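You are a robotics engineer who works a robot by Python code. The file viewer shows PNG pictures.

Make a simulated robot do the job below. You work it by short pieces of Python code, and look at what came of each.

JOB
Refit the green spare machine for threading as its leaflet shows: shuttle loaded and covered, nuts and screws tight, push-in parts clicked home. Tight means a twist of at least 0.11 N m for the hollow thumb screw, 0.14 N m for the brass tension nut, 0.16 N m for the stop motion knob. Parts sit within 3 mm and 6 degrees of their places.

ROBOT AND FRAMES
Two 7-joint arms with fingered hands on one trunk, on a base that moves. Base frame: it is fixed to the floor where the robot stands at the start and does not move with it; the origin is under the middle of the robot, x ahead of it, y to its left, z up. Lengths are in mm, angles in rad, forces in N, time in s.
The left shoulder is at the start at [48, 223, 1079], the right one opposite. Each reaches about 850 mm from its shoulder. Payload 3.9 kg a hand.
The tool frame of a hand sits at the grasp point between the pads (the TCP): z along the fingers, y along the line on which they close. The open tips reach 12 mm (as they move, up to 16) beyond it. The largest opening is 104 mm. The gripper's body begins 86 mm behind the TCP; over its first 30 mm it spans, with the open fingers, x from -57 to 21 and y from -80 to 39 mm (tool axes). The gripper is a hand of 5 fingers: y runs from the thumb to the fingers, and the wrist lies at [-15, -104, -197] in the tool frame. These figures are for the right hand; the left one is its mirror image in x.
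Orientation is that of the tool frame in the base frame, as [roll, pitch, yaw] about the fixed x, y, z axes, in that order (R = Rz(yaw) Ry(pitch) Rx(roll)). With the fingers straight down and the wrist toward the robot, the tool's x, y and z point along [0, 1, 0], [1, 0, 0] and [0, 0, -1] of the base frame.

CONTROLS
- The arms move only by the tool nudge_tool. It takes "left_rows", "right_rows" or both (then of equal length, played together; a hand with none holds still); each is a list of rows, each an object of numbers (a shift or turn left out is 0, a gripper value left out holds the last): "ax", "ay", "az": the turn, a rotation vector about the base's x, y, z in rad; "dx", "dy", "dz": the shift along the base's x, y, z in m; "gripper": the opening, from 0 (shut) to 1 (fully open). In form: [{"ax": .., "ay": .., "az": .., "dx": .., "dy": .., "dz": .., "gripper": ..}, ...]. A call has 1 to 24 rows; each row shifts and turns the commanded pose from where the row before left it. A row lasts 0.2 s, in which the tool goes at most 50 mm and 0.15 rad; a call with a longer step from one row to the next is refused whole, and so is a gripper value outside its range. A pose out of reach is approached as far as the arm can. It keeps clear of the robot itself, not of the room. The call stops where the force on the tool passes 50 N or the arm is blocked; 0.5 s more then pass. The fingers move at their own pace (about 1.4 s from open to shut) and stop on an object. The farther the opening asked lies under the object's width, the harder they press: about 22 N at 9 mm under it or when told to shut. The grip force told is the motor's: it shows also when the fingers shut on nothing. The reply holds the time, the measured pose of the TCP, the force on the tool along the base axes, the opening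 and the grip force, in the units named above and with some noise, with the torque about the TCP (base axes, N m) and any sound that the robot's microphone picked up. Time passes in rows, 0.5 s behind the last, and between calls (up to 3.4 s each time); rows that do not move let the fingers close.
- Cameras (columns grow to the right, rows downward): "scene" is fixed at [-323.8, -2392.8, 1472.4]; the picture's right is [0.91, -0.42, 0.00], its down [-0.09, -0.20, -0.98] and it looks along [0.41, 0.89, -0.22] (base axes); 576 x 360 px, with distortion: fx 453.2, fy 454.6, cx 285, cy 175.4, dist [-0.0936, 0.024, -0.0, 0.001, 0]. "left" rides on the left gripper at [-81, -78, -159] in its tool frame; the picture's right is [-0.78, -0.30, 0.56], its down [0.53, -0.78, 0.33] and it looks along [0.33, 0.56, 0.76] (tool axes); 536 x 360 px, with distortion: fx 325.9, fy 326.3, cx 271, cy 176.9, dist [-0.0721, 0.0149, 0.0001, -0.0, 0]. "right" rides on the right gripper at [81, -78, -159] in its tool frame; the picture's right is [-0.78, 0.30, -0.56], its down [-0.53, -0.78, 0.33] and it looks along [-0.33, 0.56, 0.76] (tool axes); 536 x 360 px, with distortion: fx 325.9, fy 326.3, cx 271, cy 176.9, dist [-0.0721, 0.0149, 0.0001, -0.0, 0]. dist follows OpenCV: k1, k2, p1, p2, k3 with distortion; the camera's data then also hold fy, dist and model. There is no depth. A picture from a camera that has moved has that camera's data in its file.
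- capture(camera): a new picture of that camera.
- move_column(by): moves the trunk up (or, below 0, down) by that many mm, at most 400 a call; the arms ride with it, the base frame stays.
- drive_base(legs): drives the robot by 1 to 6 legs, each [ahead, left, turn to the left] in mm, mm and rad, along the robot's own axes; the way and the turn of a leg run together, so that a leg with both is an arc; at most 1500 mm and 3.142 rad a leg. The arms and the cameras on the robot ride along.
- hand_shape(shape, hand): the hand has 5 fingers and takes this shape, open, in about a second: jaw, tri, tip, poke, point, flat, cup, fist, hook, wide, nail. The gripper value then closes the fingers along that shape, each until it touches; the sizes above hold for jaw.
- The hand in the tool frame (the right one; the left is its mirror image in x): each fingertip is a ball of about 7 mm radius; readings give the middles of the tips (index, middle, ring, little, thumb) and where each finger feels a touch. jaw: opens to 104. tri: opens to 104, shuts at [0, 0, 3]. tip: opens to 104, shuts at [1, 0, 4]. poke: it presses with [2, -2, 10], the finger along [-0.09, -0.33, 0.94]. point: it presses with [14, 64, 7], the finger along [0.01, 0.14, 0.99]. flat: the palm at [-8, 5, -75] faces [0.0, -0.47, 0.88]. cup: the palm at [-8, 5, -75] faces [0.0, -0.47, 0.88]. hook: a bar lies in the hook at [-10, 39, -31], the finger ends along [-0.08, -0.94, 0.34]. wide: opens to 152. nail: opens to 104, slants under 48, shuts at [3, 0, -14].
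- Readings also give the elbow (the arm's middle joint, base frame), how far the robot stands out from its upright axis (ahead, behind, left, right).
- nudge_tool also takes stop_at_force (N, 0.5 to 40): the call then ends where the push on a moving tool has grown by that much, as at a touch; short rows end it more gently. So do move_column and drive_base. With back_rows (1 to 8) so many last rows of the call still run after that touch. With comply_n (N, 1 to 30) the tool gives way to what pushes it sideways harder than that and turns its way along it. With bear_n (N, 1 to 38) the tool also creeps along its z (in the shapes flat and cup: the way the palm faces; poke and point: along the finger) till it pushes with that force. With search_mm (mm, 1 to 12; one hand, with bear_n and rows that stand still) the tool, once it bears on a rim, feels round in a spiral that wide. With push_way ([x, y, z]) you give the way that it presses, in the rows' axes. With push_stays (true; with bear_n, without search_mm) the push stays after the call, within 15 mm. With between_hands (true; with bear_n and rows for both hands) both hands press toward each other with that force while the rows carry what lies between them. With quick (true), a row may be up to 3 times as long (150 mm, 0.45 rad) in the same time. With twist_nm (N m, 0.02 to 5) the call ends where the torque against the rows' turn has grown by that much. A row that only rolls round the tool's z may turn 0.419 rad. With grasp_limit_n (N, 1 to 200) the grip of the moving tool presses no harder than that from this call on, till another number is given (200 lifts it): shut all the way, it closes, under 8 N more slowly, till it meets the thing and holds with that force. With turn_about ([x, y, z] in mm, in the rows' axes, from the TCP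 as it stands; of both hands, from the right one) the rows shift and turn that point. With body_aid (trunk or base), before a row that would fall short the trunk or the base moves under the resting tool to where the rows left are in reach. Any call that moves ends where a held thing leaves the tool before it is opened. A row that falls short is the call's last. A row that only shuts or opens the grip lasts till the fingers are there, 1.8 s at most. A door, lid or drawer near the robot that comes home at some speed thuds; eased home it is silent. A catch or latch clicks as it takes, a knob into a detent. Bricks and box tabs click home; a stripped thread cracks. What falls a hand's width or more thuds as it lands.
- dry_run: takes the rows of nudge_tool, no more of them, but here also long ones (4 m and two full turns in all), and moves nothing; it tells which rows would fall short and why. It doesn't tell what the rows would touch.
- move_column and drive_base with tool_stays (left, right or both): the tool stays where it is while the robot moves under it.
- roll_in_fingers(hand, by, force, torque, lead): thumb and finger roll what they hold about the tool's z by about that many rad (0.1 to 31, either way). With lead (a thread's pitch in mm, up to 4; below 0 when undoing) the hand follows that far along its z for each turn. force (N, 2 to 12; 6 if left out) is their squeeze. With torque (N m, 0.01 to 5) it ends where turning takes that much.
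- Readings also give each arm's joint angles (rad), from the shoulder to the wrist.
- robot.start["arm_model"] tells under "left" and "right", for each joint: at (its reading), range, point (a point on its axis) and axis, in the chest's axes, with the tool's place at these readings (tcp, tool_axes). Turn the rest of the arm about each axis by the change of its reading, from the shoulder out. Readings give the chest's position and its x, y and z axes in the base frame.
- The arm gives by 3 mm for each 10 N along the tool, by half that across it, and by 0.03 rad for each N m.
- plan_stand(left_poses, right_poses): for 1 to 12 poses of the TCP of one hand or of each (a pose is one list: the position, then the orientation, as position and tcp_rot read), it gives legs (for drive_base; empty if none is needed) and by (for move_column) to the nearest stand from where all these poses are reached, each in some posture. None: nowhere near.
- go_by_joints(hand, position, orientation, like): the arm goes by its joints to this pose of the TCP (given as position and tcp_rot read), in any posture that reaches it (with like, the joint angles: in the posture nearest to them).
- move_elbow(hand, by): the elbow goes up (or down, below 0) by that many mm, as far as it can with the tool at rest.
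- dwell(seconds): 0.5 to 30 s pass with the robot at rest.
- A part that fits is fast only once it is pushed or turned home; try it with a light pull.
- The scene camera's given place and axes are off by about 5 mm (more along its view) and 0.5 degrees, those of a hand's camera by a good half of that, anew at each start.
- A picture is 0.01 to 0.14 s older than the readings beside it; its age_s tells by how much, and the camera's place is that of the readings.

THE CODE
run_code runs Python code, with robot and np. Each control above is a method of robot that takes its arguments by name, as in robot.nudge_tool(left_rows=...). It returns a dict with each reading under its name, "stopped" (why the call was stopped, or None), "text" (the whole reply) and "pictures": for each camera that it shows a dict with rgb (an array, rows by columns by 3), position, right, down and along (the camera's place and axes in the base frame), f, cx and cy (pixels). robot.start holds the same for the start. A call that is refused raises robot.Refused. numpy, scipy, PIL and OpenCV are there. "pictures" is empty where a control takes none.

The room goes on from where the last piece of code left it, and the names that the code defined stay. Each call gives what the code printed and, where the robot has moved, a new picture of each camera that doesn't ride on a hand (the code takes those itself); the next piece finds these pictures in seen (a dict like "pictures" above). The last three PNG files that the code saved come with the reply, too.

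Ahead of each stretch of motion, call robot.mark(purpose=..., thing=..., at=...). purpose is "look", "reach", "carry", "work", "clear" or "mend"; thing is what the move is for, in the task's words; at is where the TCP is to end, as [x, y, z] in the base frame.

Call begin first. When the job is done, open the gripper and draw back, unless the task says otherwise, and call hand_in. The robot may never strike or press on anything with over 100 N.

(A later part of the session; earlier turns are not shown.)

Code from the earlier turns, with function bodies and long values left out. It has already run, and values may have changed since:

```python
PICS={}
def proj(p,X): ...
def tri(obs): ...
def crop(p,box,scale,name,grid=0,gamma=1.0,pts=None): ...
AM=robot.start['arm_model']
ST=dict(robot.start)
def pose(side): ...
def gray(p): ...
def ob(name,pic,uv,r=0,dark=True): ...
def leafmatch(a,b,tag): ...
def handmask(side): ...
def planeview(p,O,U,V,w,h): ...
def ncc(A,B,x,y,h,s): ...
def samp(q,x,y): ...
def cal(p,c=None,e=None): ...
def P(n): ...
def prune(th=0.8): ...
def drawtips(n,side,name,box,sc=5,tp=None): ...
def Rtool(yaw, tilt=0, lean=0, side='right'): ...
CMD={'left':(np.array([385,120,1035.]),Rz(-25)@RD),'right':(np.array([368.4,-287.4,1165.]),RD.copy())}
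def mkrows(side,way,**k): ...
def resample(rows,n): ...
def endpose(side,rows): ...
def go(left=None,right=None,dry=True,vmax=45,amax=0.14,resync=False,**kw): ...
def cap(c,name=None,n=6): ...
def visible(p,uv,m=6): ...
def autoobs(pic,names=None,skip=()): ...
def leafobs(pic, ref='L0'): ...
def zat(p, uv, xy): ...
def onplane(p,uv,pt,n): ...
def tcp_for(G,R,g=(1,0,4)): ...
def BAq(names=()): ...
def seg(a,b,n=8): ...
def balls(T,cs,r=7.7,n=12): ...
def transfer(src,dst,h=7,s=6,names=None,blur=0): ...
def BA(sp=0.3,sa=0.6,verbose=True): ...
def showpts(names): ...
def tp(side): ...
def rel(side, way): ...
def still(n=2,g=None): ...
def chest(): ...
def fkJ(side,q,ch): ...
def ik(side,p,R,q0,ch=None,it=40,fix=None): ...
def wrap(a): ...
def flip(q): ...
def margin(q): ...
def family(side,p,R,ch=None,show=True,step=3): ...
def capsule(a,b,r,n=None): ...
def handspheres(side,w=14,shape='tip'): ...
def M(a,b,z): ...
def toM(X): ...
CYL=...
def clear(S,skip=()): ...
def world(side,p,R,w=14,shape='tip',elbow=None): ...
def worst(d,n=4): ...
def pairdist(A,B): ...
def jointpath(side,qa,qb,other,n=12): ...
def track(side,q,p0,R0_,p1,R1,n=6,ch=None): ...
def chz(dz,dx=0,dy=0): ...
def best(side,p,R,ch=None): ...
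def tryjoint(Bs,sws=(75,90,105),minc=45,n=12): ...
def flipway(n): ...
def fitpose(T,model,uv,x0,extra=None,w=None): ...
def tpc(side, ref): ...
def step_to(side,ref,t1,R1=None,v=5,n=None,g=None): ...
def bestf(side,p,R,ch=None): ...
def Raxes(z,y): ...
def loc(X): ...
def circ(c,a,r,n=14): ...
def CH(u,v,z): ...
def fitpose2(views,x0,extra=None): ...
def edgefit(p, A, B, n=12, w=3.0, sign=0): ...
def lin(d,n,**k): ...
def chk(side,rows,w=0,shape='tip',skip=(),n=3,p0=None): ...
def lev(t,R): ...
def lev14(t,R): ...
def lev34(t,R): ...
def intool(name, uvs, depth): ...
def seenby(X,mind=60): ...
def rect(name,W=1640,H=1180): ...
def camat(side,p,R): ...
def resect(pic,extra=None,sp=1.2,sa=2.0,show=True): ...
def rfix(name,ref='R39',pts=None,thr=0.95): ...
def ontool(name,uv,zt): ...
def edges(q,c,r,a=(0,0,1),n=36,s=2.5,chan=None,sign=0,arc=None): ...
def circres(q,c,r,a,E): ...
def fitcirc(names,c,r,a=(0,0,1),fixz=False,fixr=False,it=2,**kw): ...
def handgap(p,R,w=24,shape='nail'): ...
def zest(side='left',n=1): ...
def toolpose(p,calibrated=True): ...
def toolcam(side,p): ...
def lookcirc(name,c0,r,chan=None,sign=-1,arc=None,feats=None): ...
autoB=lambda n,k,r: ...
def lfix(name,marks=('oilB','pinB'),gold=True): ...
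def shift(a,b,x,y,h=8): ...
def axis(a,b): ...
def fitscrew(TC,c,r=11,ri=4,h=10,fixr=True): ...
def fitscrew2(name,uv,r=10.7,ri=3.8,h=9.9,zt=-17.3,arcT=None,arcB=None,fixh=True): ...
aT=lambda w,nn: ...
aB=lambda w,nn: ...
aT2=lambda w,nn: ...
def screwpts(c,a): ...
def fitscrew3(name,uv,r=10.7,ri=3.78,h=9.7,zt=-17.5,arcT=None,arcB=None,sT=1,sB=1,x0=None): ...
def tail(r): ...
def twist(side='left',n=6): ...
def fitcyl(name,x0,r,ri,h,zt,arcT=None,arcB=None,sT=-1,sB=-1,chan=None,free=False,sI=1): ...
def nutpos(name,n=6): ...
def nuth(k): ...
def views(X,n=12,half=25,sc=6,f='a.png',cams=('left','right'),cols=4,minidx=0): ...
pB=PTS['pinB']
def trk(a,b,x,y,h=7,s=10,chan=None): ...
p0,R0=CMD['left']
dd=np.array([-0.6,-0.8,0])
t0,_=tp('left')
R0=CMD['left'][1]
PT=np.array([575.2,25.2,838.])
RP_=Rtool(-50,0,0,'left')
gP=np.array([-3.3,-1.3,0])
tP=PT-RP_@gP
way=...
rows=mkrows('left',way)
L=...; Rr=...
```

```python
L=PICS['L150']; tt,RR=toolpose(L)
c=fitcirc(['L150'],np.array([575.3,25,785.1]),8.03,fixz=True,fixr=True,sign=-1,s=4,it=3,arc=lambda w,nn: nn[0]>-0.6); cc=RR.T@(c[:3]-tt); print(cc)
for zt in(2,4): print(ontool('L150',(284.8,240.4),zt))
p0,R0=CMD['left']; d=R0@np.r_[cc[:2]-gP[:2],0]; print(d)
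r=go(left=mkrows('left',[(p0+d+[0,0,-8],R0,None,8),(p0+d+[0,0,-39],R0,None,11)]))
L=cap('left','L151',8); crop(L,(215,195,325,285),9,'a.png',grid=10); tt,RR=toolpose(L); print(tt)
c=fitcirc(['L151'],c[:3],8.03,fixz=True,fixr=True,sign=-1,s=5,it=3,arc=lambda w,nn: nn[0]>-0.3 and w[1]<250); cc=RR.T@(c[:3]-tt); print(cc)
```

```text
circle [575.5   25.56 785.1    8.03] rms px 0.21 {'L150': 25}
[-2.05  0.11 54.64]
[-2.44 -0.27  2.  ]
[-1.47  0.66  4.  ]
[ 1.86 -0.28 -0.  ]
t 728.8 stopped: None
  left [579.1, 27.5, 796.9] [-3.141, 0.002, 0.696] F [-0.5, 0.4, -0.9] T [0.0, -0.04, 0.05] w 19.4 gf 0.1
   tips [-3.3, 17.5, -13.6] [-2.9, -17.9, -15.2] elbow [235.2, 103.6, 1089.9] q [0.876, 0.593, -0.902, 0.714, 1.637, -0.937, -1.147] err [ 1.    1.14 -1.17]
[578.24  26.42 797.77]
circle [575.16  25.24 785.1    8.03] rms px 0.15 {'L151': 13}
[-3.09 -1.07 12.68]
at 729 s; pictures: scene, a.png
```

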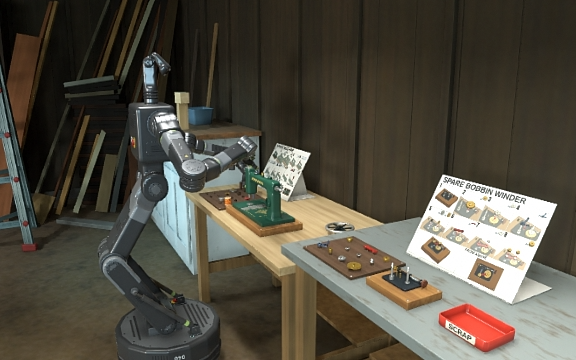

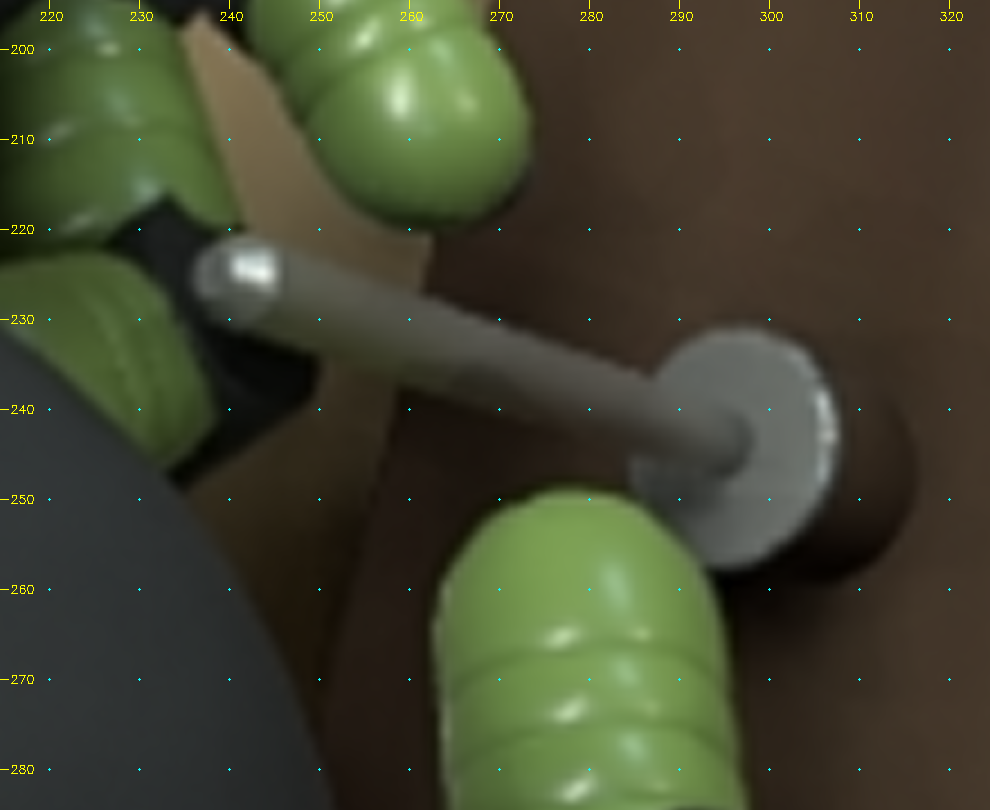

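```python
print(ontool('L151',(241,226.1),-37.8), ontool('L151',(294.8,243.6),12.7))
r=go(left=[{'gripper':0.0}]+still(1),grasp_limit_n=6)
L=cap('left','L152',8); crop(L,(215,195,325,285),9,'a.png',grid=10)
```

```text
[ -2.22  -0.47 -37.8 ] [-2.81 -0.47 12.7 ]
t 730.6 stopped: None
  left [579.4, 27.1, 797.2] [-3.141, 0.002, 0.696] F [0.8, -1.3, -0.2] T [0.02, -0.01, 0.01] w 0.0 gf 5.8
   tips [-4.0, 5.4, -13.4] [-3.1, -11.2, -15.6] elbow [235.2, 103.6, 1089.9] q [0.878, 0.592, -0.901, 0.714, 1.637, -0.935, -1.147] err [ 1.3   0.74 -0.87]
   > left_mean force: [0.17, -0.36, 0.17]
   > left_touch: [[-3.0, 0.6, -10.1], -, -, -, [-2.9, -5.5, -14.5]]
   > right_mean force: [-0.2, -0.11, 0.06]
at 731 s; pictures: scene, a.png
```

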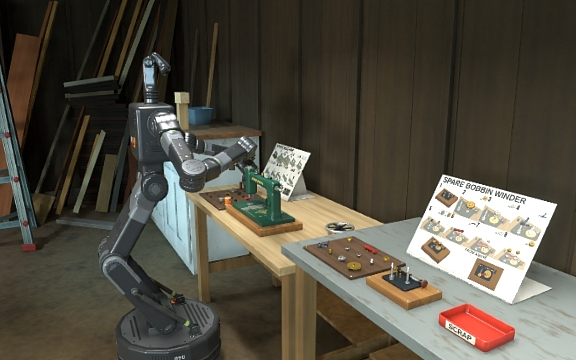

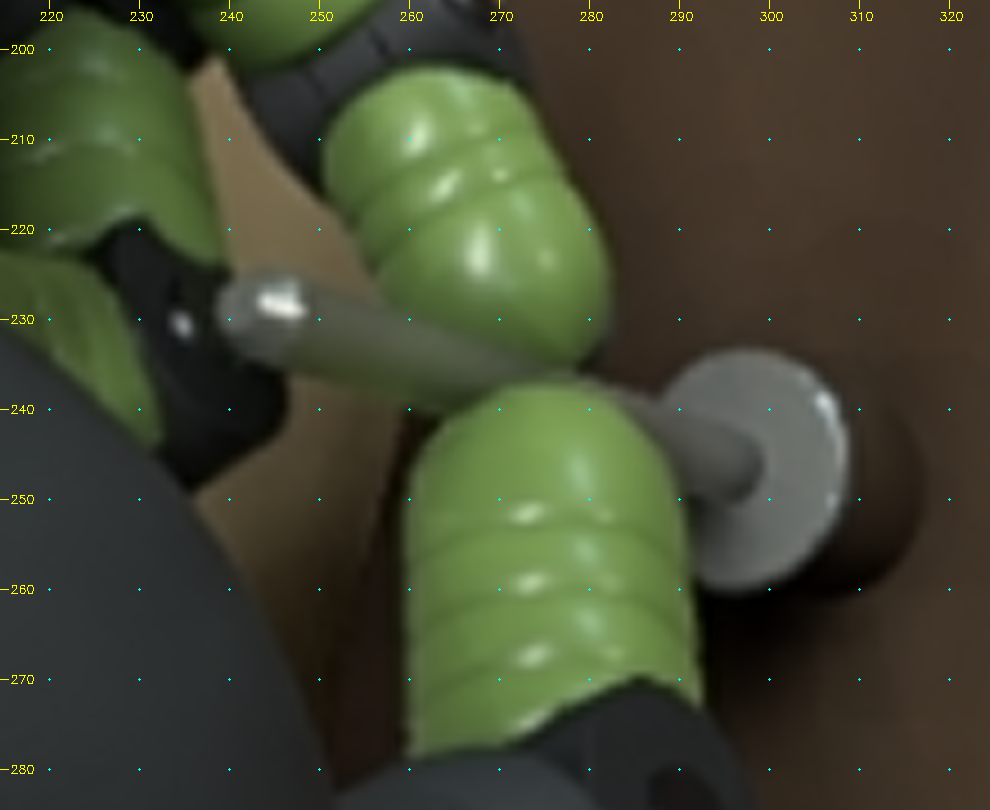

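```python
robot.mark(purpose='carry',thing='spool pin',at=[478,-516,1015])
r=go(left=lin((0,0,12),3)+lin((0,0,16),2))
L=cap('left','L153',8); crop(L,(215,195,335,295),8,'a.png',grid=10)
```

```text
t 732.3 stopped: None
  left [579.1, 27.6, 824.4] [-3.141, 0.002, 0.696] F [-0.1, 0.2, 0.4] T [0.05, 0.02, 0.04] w 0.0 gf 6.0
   tips [-4.0, 5.4, -13.4] [-3.1, -11.2, -15.6] elbow [229.0, 117.7, 1093.6] q [0.885, 0.649, -0.908, 0.834, 1.607, -0.96, -1.045] err [ 1.    1.24 -1.67]
   > left_touch: [[-4.1, -0.1, -13.1], -, -, -, [-2.9, -5.3, -14.9]]
at 732 s; pictures: scene, a.png
```

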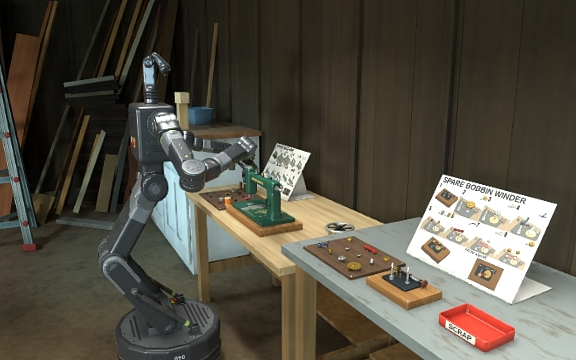

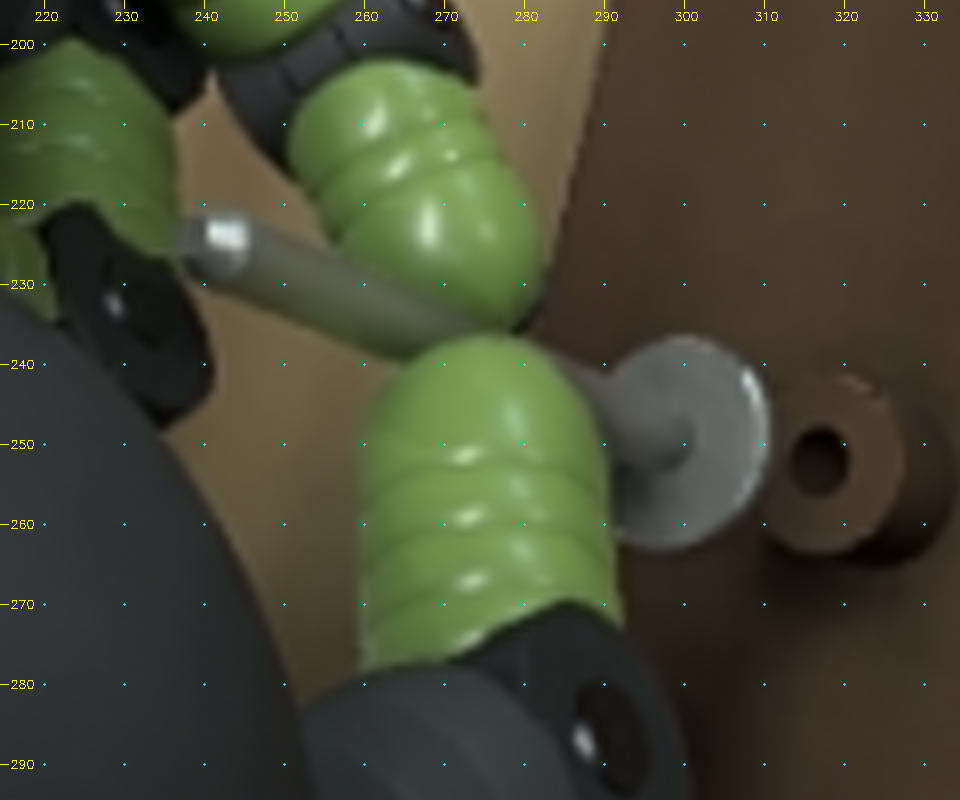

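```python
A=ontool('L153',(241.2,225.8),-37.8); B=ontool('L153',(297.6,249.5),12.7); aP=(B-A)/np.linalg.norm(B-A); print(A,B,np.degrees(np.arcsin(aP[:2])))
def Rup(yaw,a): return Rtool(yaw,-np.degrees(np.arcsin(a[0])),-np.degrees(np.arctan2(a[1],a[2])),'left')
RP2=Rup(-82,aP); print(RP2@aP); endP=B+11*aP; tgt=pB+[0,0,9]-RP2@endP; print(tgt,handgap(tgt,RP2,5),handgap(tgt-[0,0,19],RP2,5),best('left',tgt-[0,0,19],RP2))
R0=CMD['left'][1]
way=rel('left',[((578,15,870),R0,None,24),((560,-110,1020),Rup(-58,aP),None,30),((530,-330,1085),Rup(-72,aP),None,32),((490,-490,1070),RP2,None,30),(tgt,RP2,None,16)])
rows=mkrows('left',way); ok=chk('left',rows,3,'nail',skip=('pin',))
```

```text
[ -2.38  -0.39 -37.8 ] [-3.16 -4.61 12.7 ] [-0.88 -4.77]
[ 0.  0. -1.]
Traceback (most recent call last):
  File "code33", line 4, in best
    f=family(side,p,R,ch,show=False); f=[x for x in f if 30<=x[0]<=105]
  File "code30", line 5, in family
    qq,e,Pp=ik(side,p,R,seed,ch,80)
            ~~^^^^^^^^^^^^^^^^^^^^^
  File "code29", line 19, in ik
    pp,Rt,J,Pp=fkJ(side,q,ch); e=np.r_[p-pp,200*Rot.from_matrix(R@Rt.T).as_rotvec()]
               ~~~^^^^^^^^^^^
  File "code29", line 6, in fkJ
    a=AX[side][i]; pt=PT[side][i]
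                      ~~^^^^^^
IndexError: only integers, slices (`:`), ellipsis (`...`), numpy.newaxis (`None`) and integer or boolean arrays are valid indices
at 732 s; pictures: none, as the robot has not moved
```

```python
PT={s:[np.array(v,float) for v in AM[s]['point']] for s in('left','right')}
print(fkJ('left',np.array(ST['left_joint angles']),chest())[0],pose('left')[0])
cP=B.copy(); topP=A.copy()
RP2=Rup(-82,aP); endP=cP+11*aP; tgt=pB+[0,0,9]-RP2@endP; print(tgt,handgap(tgt,RP2,5),handgap(tgt-[0,0,19],RP2,5),best('left',tgt-[0,0,19],RP2))
R0=CMD['left'][1]
way=rel('left',[((578,15,870),R0,None,24),((560,-110,1020),Rup(-58,aP),None,30),((530,-330,1085),Rup(-72,aP),None,33),((490,-490,1070),RP2,None,30),(tgt,RP2,None,16)])
rows=mkrows('left',way); ok=chk('left',rows,3,'nail',skip=('pin',))
```

```text
[577.04  27.27 825.46] [579.1  27.6 824.4]
[ 479.46 -517.86 1032.59] 47.42856757249267 37.68504481403559 (75, 0.26, [1.36, -0.15, -1.41, 0.99, 1.54, -0.92, -0.4])
26 rows; least clearance [('arm', (52, 26)), ('oil', (54, 26)), ('pillar', (56, 26)), ('hold1', (59, 1)), ('stud', (68, 20))]
every row is in reach
at 732 s; pictures: scene
```

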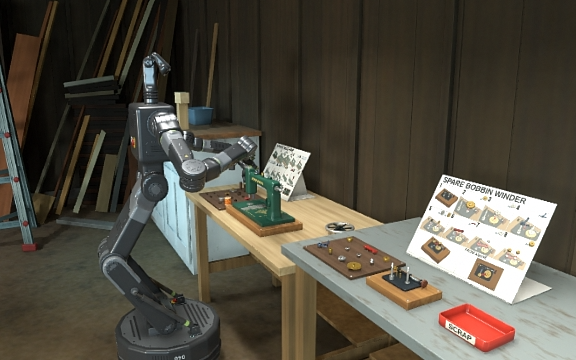

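```python
way=rel('left',[((578,15,870),R0,None,24),((560,-110,1020),Rup(-58,aP),None,34),((530,-330,1078),Rup(-72,aP),None,34),((488,-495,1062),RP2,None,35),(tgt,RP2,None,16)])
rows=mkrows('left',way); ok=chk('left',rows,3,'nail',skip=('pin',))
if ok and len(rows)<=24:
    r=go(left=rows)
    L=cap('left','L154',8); Rr=cap('right','R103',10)
    crop(L,(225,205,345,295),8,'a.png',grid=10); crop(Rr,(180,280,310,360),8,'b.png',grid=10)
    print(toolpose(L)[0])
```

```text
23 rows; least clearance [('arm', (52, 23)), ('oil', (54, 23)), ('pillar', (56, 23)), ('hold1', (59, 1)), ('stud', (63, 18))]
every row is in reach
t 738.1 stopped: None
  left [479.6, -517.4, 1032.8] [3.061, -0.015, 0.134] F [0.2, 0.6, -1.7] T [-0.03, 0.01, 0.02] w 0.0 gf 6.2
   tips [-3.2, 3.9, -12.8] [-3.1, -11.2, -15.6] elbow [332.0, -128.5, 1219.1] q [1.443, -0.115, -1.475, 1.037, 1.632, -0.902, -0.374] err [ 0.3  -0.32 -0.86]
   > left_touch: [[-3.5, -0.3, -14.0], -, -, -, [-2.2, -4.5, -15.0]]
[ 479.39 -516.65 1034.31]
at 738 s; pictures: scene, a.png, b.png
```

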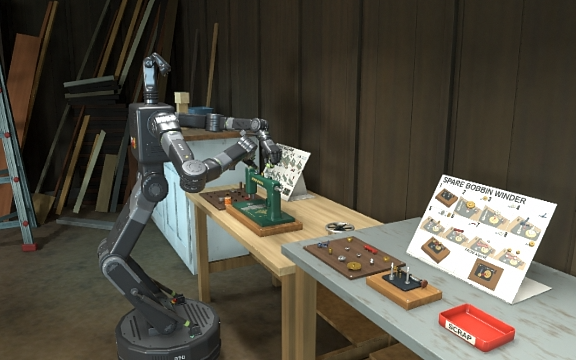

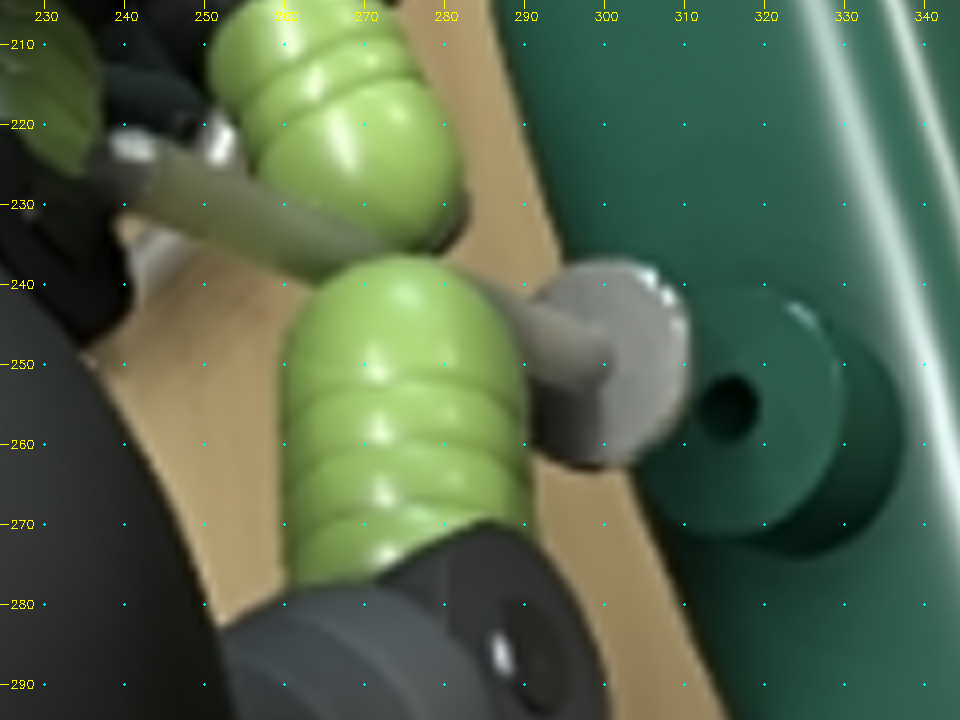

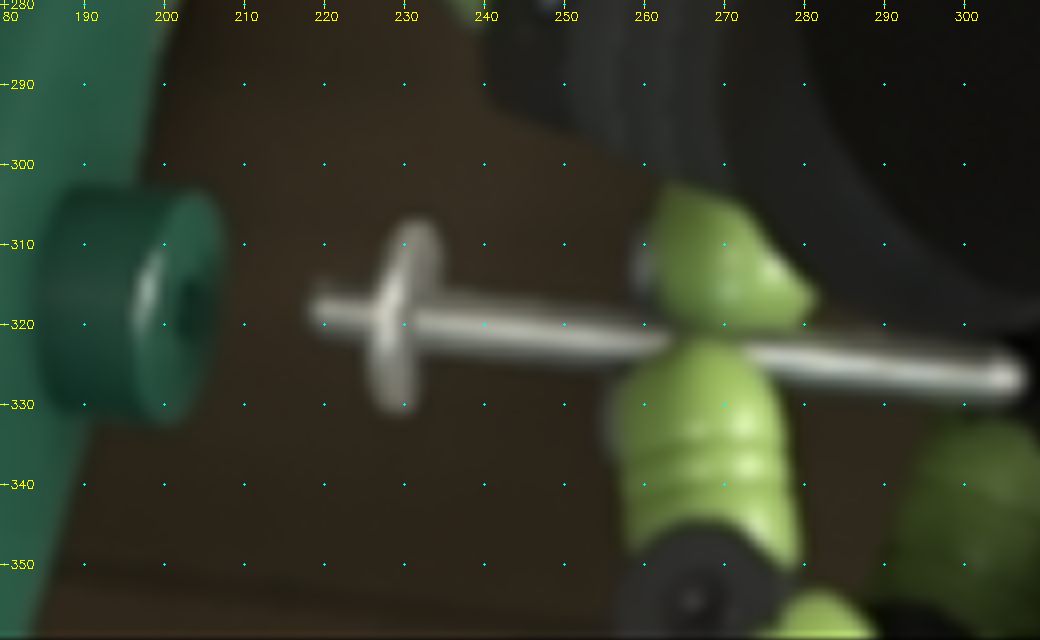

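```python
rfix('R103'); Q=P('R103'); print(proj(Q,pB))
ob('pinB','L154',(315.3,255.5),4); resect('L154'); T=P('L154')
H=tri([(T,(315.3,255.5)),(Q,(203.2,318.2))]); C1=tri([(T,(298.4,249.6)),(Q,(230.7,319.3))]); C2=tri([(T,(239.8,225.4)),(Q,(304.3,326.4))]); print(H,C1,C2)
a=(C1[0]-C2[0]); a/=np.linalg.norm(a); print('axis',a)
e=C1[0]+9*a; print(proj(Q,[e,C1[0]+8*a]),'end',e,'offset',H[0]-e)
```

```text
R103 8 rms 0.19 [ 0.07  0.27 -0.58  0.62 -0.33  0.18]
[[202.44 317.61]]
L154 1 rms 0.01 [-0.39  0.09  0.03 -0.05 -0.23  0.06]
(array([ 476.61, -514.62,  999.82]), [0.22, 0.22]) (array([ 476.36, -513.62, 1020.68]), [0.07, 0.07]) (array([ 476.38, -513.72, 1073.52]), [0.34, 0.34])
axis [-0.  0. -1.]
[[218.79 317.99]
 [220.1  318.12]] end [ 476.36 -513.6  1011.68] offset [  0.26  -1.02 -11.86]
at 738 s; pictures: none, as the robot has not moved
```

```python
p0,R0=CMD['left']
r=go(left=mkrows('left',[(p0+[0.25,-0.9,-9.8],R0,None,4)]))
L=cap('left','L155',8); Rr=cap('right','R104',10)
sR,m=trk('R103','R104',230,319,9,16); sB,m3=trk('R103','R104',195,312,7,3); sL,m2=trk('L154','L155',327,256,9,14); sC,m4=trk('L154','L155',300,248,6,4); print(sR,m,sB,m3,sL,m2,sC,m4)
ob('pinB','L155',np.array([315.3,255.5])+sL,4); resect('L155'); T=P('L155')
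C=tri([(T,np.array([298.4,249.6])+sC),(Q,np.array([230.7,319.3])+sR-sB)])[0]; H2=tri([(T,np.array([315.3,255.5])+sL),(Q,(203.2,318.2))])[0]; off=H2-(C-[0,0,9]); print('offset',off)
crop(L,(225,205,345,295),8,'a.png',grid=10); crop(Rr,(180,280,310,360),8,'b.png',grid=10)
```

```text
t 739.2 stopped: None
  left [480.0, -518.7, 1022.4] [3.063, -0.016, 0.134] F [0.2, 1.1, -0.4] T [-0.02, 0.0, -0.01] w 0.0 gf 5.7
   tips [-3.2, 3.9, -12.8] [-3.1, -11.2, -15.6] elbow [330.8, -127.9, 1211.0] q [1.426, -0.122, -1.48, 1.025, 1.623, -0.892, -0.382] err [ 0.45 -0.72 -1.46]
   > left_touch: [[-3.9, -0.5, -14.4], -, -, -, [-2.9, -4.9, -15.3]]
[-13.91   0.94] 0.988493800163269 [-0.13 -0.17] 0.9783607125282288 [-6.33 -0.59] 0.7618706226348877 [0.03 0.09] 0.9989188313484192
L155 1 rms 0.04 [-1.91 -2.03  0.58  0.97 -0.9   0.1 ]
offset [-0.27  0.79 -1.89]
at 739 s; pictures: scene, a.png, b.png
```

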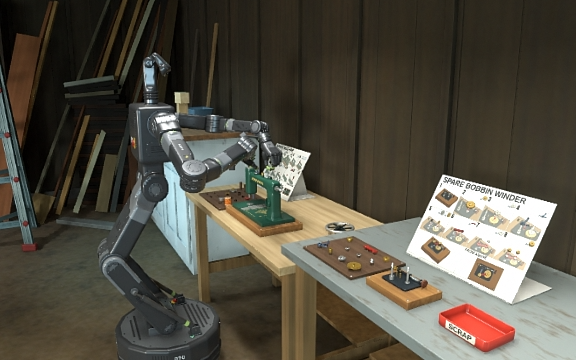

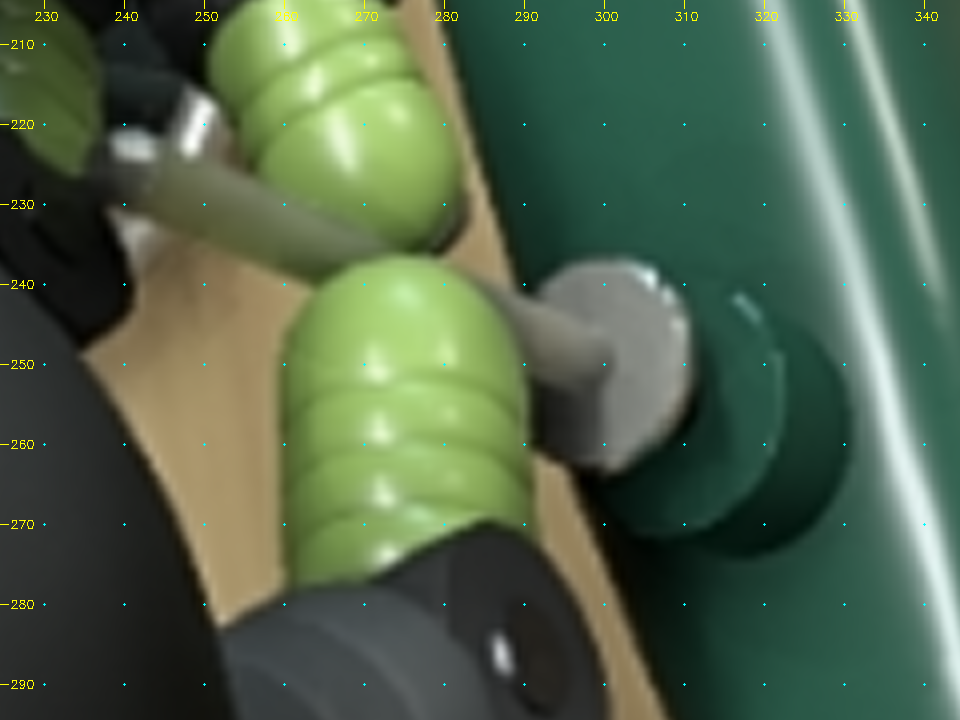

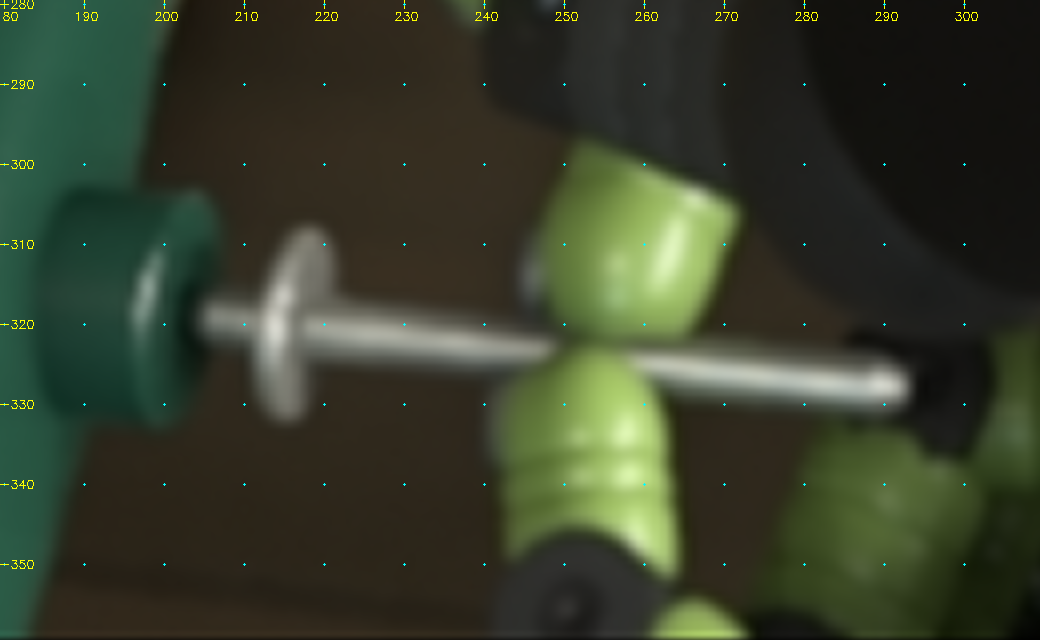

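```python
p0,R0=CMD['left']; dd=np.array([-0.2,0.6,0])
robot.mark(purpose='work',thing='spool pin',at=[479,-517,1013])
r=go(left=mkrows('left',[(p0+dd+[0,0,-0.7],R0,None,3),(p0+dd+[0,0,-11.2],R0,None,1.5)]),stop_at_force=2.8)
L=cap('left','L156',6); Rr=cap('right','R105',10)
crop(L,(225,205,345,295),8,'a.png',grid=10); crop(Rr,(180,280,310,360),8,'b.png',grid=10)
```

```text
t 740.9 stopped: stopped in row 6 (left hand): the force on the tool changed by as much as was asked; the commanded pose now lies on the row's line, as far along as the tool got
  left [479.5, -517.6, 1018.6] [3.063, -0.015, 0.134] F [0.8, -0.7, 0.8] T [-0.01, -0.01, 0.01] w 0.0 gf 6.2
   tips [-4.3, 3.6, -13.9] [-3.1, -11.2, -15.6] elbow [326.2, -128.4, 1209.1] q [1.417, -0.122, -1.478, 1.021, 1.618, -0.89, -0.387] err [0. 0. 0.]
   > left_touch: [[-2.8, -0.4, -12.9], -, -, -, [-3.1, -5.3, -14.0]]
   > stopped in row 6 (left hand): the force on the tool changed by as much as was asked; the commanded pose now lies on the row's line, as far along as the tool got
at 741 s; pictures: scene, a.png, b.png
```

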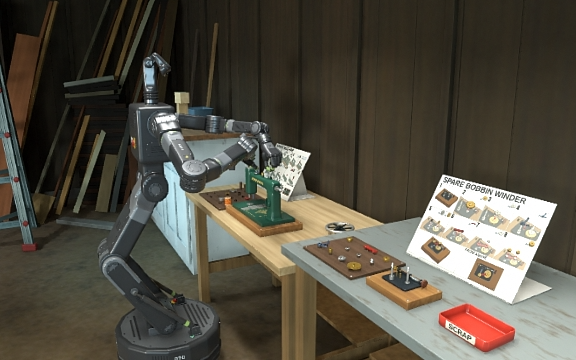

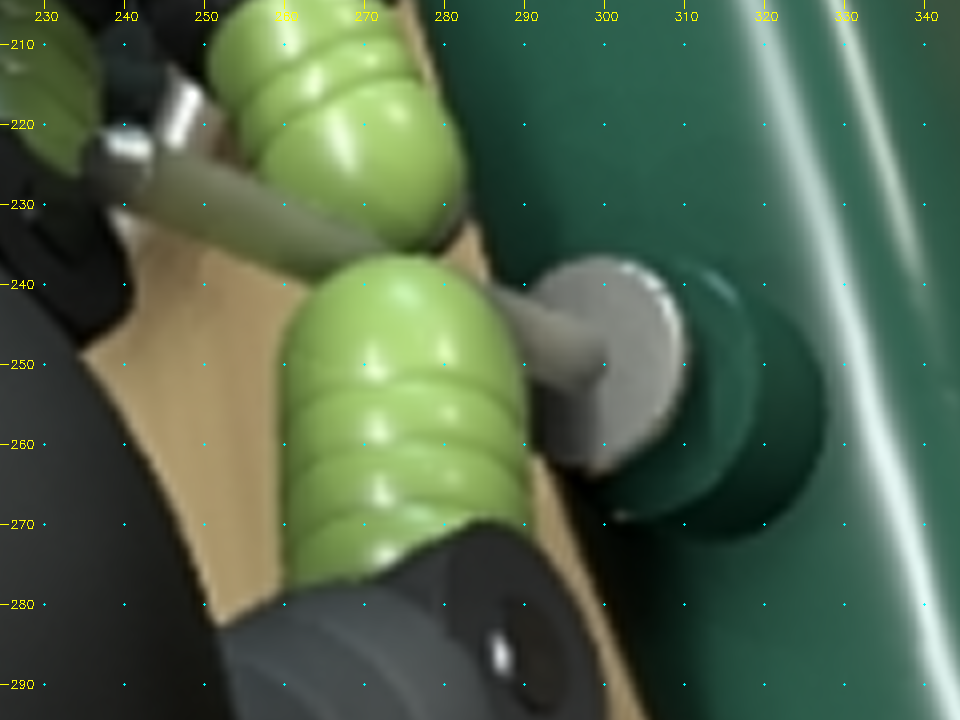

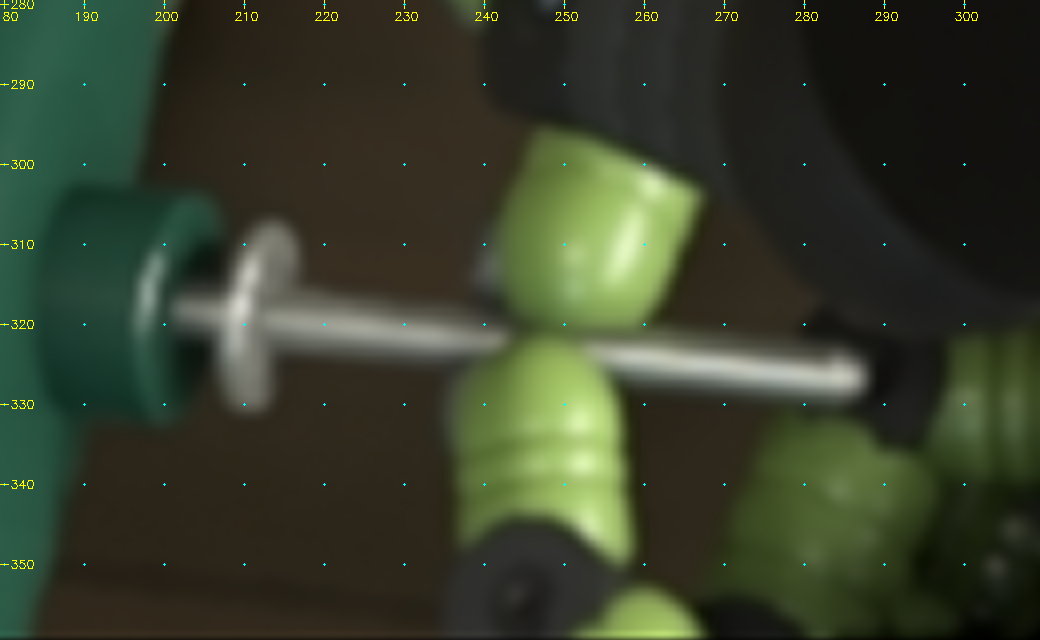

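```python
sR2,m=trk('R104','R105',216,320,9,8); sB2,m3=trk('R104','R105',192,312,6,3); sT,m5=trk('R103','R105',302,326,5,24); print(sR2,m,sB2,sT,m5)
sL2,m2=trk('L155','L156',323,260,7,8); sC2,m4=trk('L155','L156',300,248,6,4); print(sL2,m2,sC2,m4)
hl=np.array([315.3,255.5])+sL+sL2
ob('pinB','L156',hl,4); resect('L156'); T=P('L156')
C=tri([(T,np.array([298.4,249.6])+sC+sC2),(Q,np.array([230.7,319.3])+sR-sB+sR2-sB2)])[0]; H2=tri([(T,hl),(Q,(203.2,318.2))])[0]
C2=tri([(T,(239.2,225.1)),(Q,np.array([304.3,326.4])+sT-sB-sB2)])[0]
a=(C-C2)/np.linalg.norm(C-C2); print('axis',a,'offset',H2-(C+a*9))
```

```text
[-4.5  -1.03] 0.9610388278961182 [-0.04  0.05] [-20.05  -0.17] 0.9885075092315674
[-3.03 -2.68] 0.9502574801445007 [-0.89  0.01] 0.993546187877655
L156 1 rms 0.04 [-4.01 -1.03  0.48  0.59 -1.21  0.21]
axis [ 0.01 -0.   -1.  ] offset [-1.04  0.05  1.78]
at 741 s; pictures: none, as the robot has not moved
```

```python
r=go(left=[{'gripper':0.0}]+lin((0,0,-7.5),5),stop_at_force=6,grasp_limit_n=12)
L=cap('left','L157',6); Rr=cap('right','R106',10)
crop(L,(225,205,345,295),8,'a.png',grid=10); crop(Rr,(180,280,310,360),8,'b.png',grid=10)
```

```text
t 742.7 stopped: stopped in row 6 (left hand): the force on the tool changed by as much as was asked; the commanded pose now lies on the row's line, as far along as the tool got
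  left [480.9, -516.1, 1016.8] [3.063, -0.017, 0.137] F [0.1, 0.6, 0.0] T [0.01, 0.01, 0.02] w 0.0 gf 12.2
   tips [-5.1, 5.3, -14.0] [-3.9, -10.1, -16.3] elbow [327.5, -130.0, 1205.3] q [1.412, -0.124, -1.477, 1.018, 1.614, -0.89, -0.393] err [0. 0. 0.]
   > left_touch: [[-4.1, -0.1, -11.2], -, -, -, [-2.3, -4.9, -11.0]]
   > stopped in row 6 (left hand): the force on the tool changed by as much as was asked; the commanded pose now lies on the row's line, as far along as the tool got
at 743 s; pictures: scene, a.png, b.png
```

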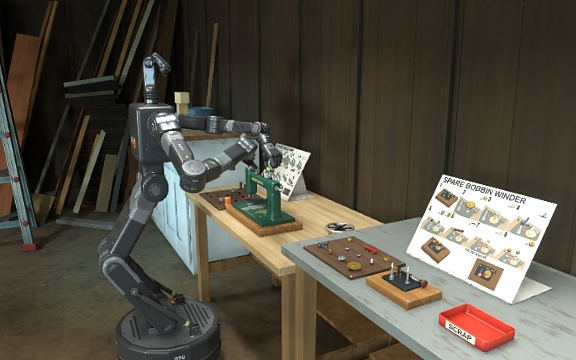

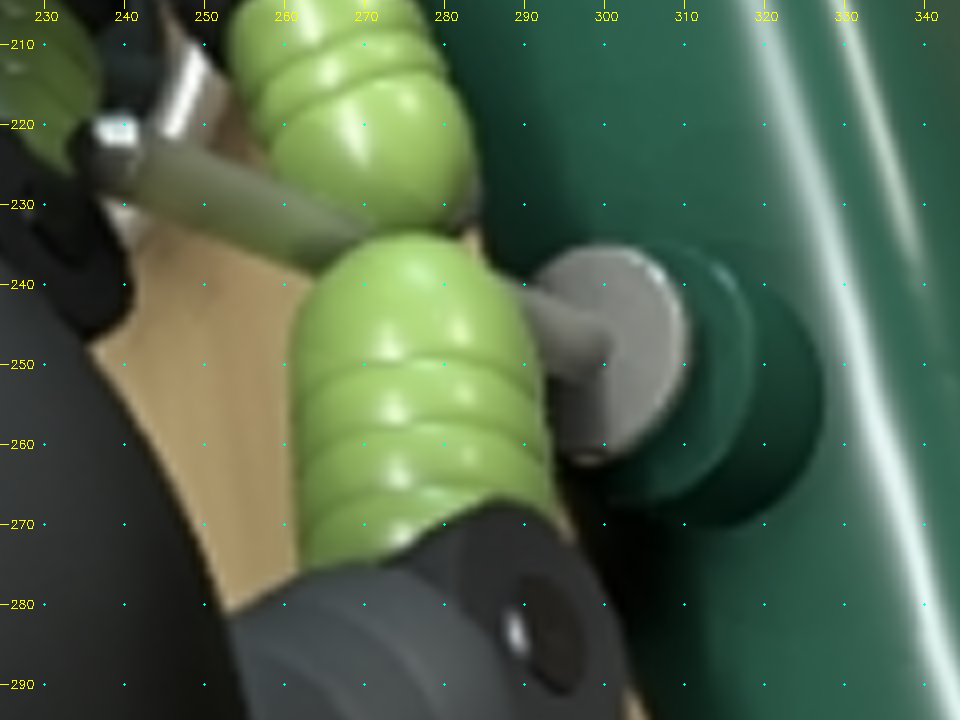

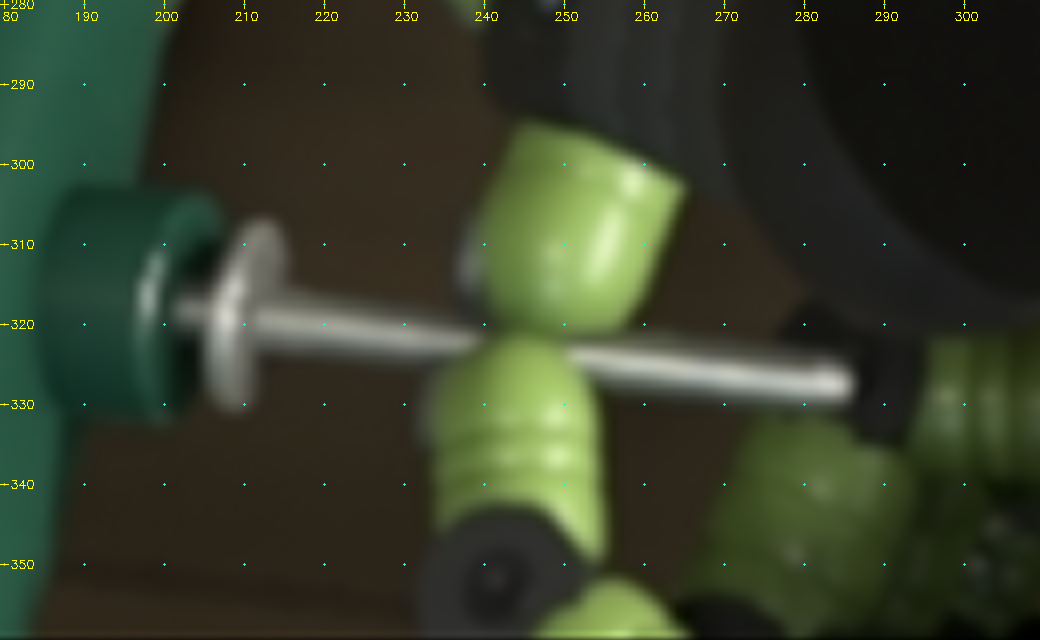

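```python
r=go(left=[{'gripper':0.0}]+lin((0,0,-9),6),stop_at_force=11,grasp_limit_n=20)
L=cap('left','L158',6); Rr=cap('right','R107',10)
crop(L,(225,205,345,295),8,'a.png',grid=10); crop(Rr,(180,280,310,360),8,'b.png',grid=10)
```

```text
t 744.5 stopped: None
  left [479.8, -516.4, 1013.2] [3.061, -0.017, 0.137] F [0.2, -0.3, 8.2] T [-0.02, 0.04, -0.03] w 0.0 gf 20.2
   tips [-4.3, 5.2, -12.5] [-3.9, -10.1, -16.3] elbow [329.9, -127.7, 1203.4] q [1.401, -0.122, -1.477, 1.016, 1.609, -0.883, -0.394] err [-1.1 -0.3  5.4]
   > left_touch: [[-2.6, 1.0, -9.7], -, -, -, [-3.3, -5.1, -10.4]]
at 744 s; pictures: scene, a.png, b.png
```

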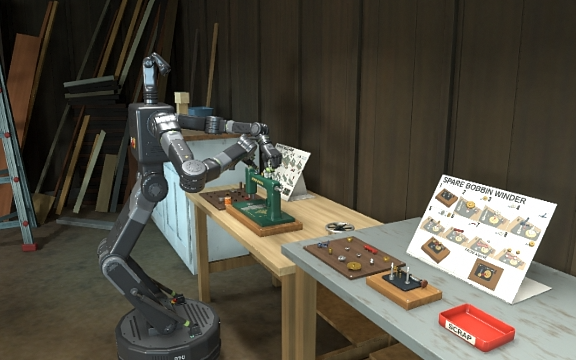

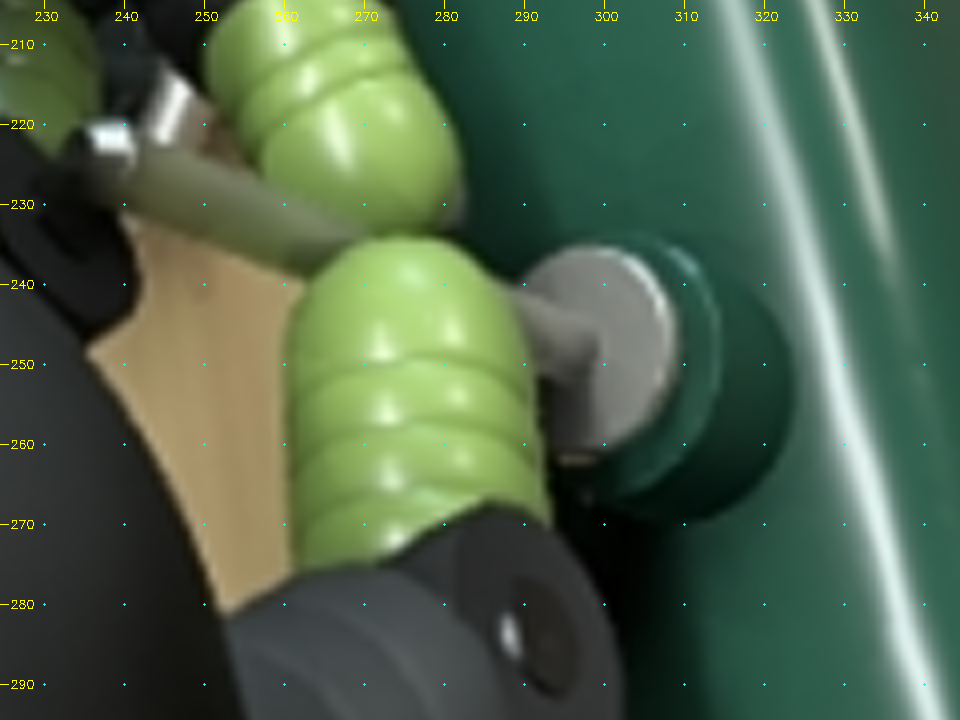

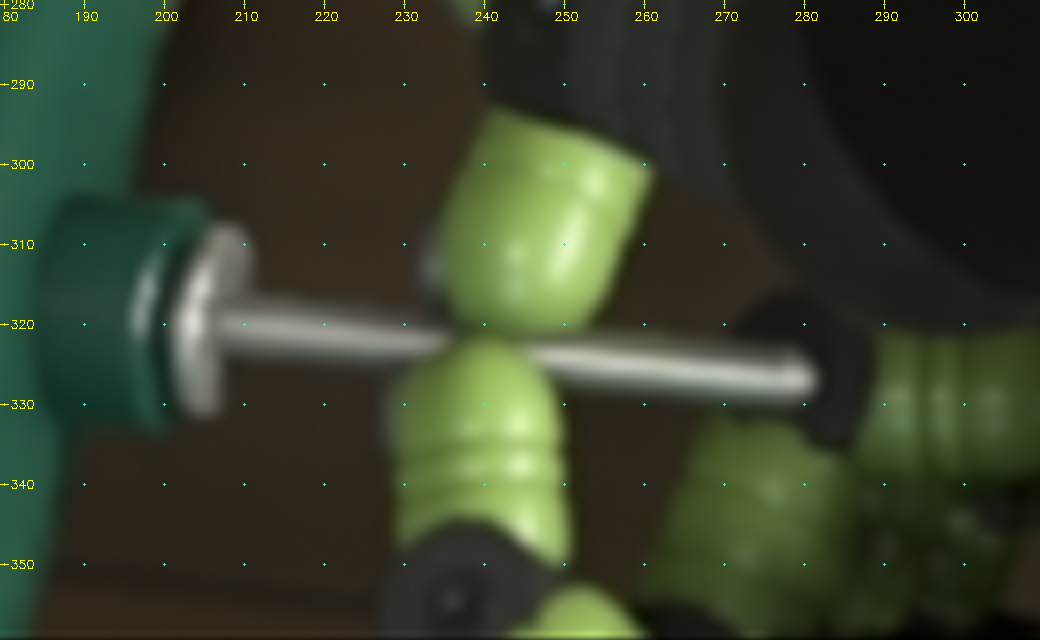

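```python
r=go(left=lin((0,0,-4),4),stop_at_force=6)
L=cap('left','L159',6); Rr=cap('right','R108',10)
crop(L,(225,205,345,295),8,'a.png',grid=10); crop(Rr,(180,280,310,360),8,'b.png',grid=10)
```

```text
t 745.4 stopped: None
  left [478.9, -516.7, 1011.9] [3.059, -0.019, 0.135] F [-0.4, 0.5, 12.4] T [0.04, 0.01, -0.01] w 0.0 gf 20.2
   tips [-4.3, 5.2, -12.5] [-3.9, -10.1, -16.3] elbow [332.1, -129.2, 1204.4] q [1.398, -0.124, -1.477, 1.014, 1.606, -0.88, -0.398] err [-2.  -0.6  8.1]
   > left_touch: [[-2.8, -0.3, -9.8], -, -, -, [-3.5, -5.3, -10.1]]
   > heard: snap
at 745 s; pictures: scene, a.png, b.png
```

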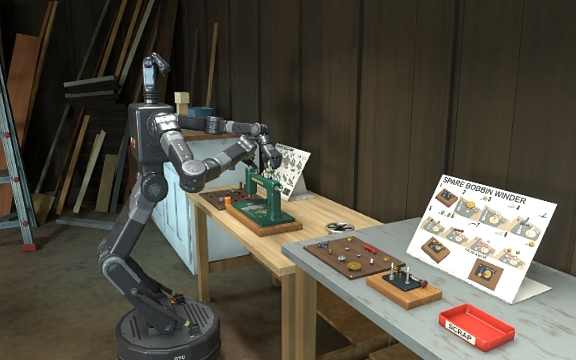

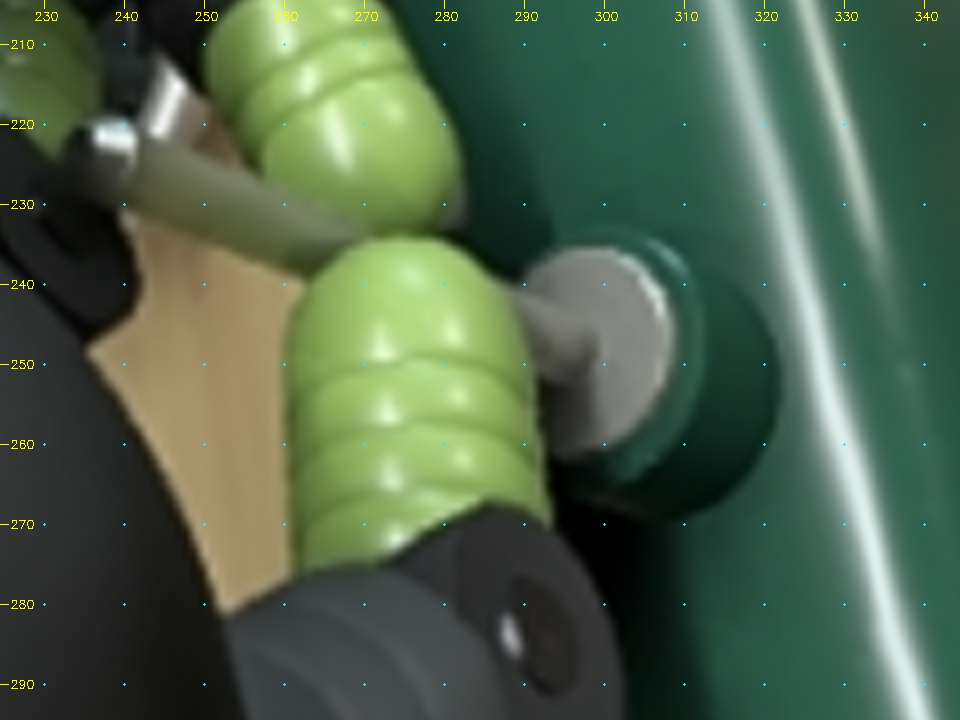

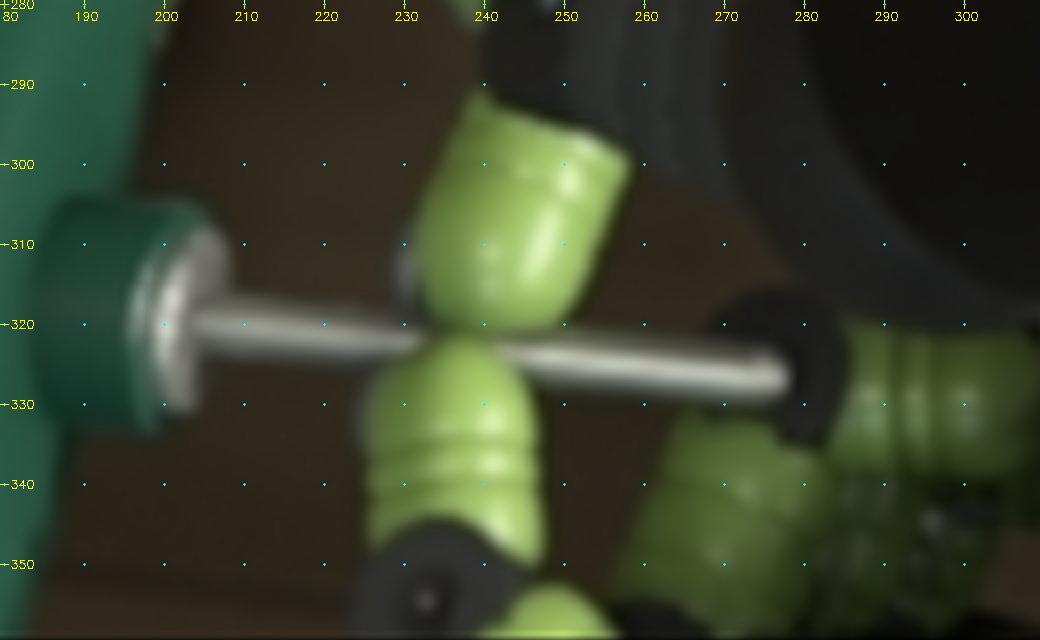

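```python
r=go(left=lin((0,0,10),4)+still(2),grasp_limit_n=12)
Rr=cap('right','R109',10); crop(Rr,(180,280,310,360),8,'b.png',grid=10)
```

```text
t 746.8 stopped: None
  left [479.8, -516.3, 1012.6] [3.064, -0.016, 0.134] F [0.7, -1.1, -1.9] T [-0.03, -0.02, 0.03] w 0.0 gf 12.1
   tips [-4.5, 5.3, -13.6] [-3.4, -9.9, -15.2] elbow [327.6, -128.8, 1204.8] q [1.401, -0.12, -1.475, 1.021, 1.604, -0.887, -0.391] err [-1.1 -0.2 -1.2]
   > left_mean force: [-1.33, -0.74, -1.9]
   > left_touch: [[-3.3, -0.2, -10.6], -, -, -, [-2.9, -5.7, -12.9]]
   > right_mean force: [0.09, 0.03, -0.07]
at 747 s; pictures: scene, b.png
```

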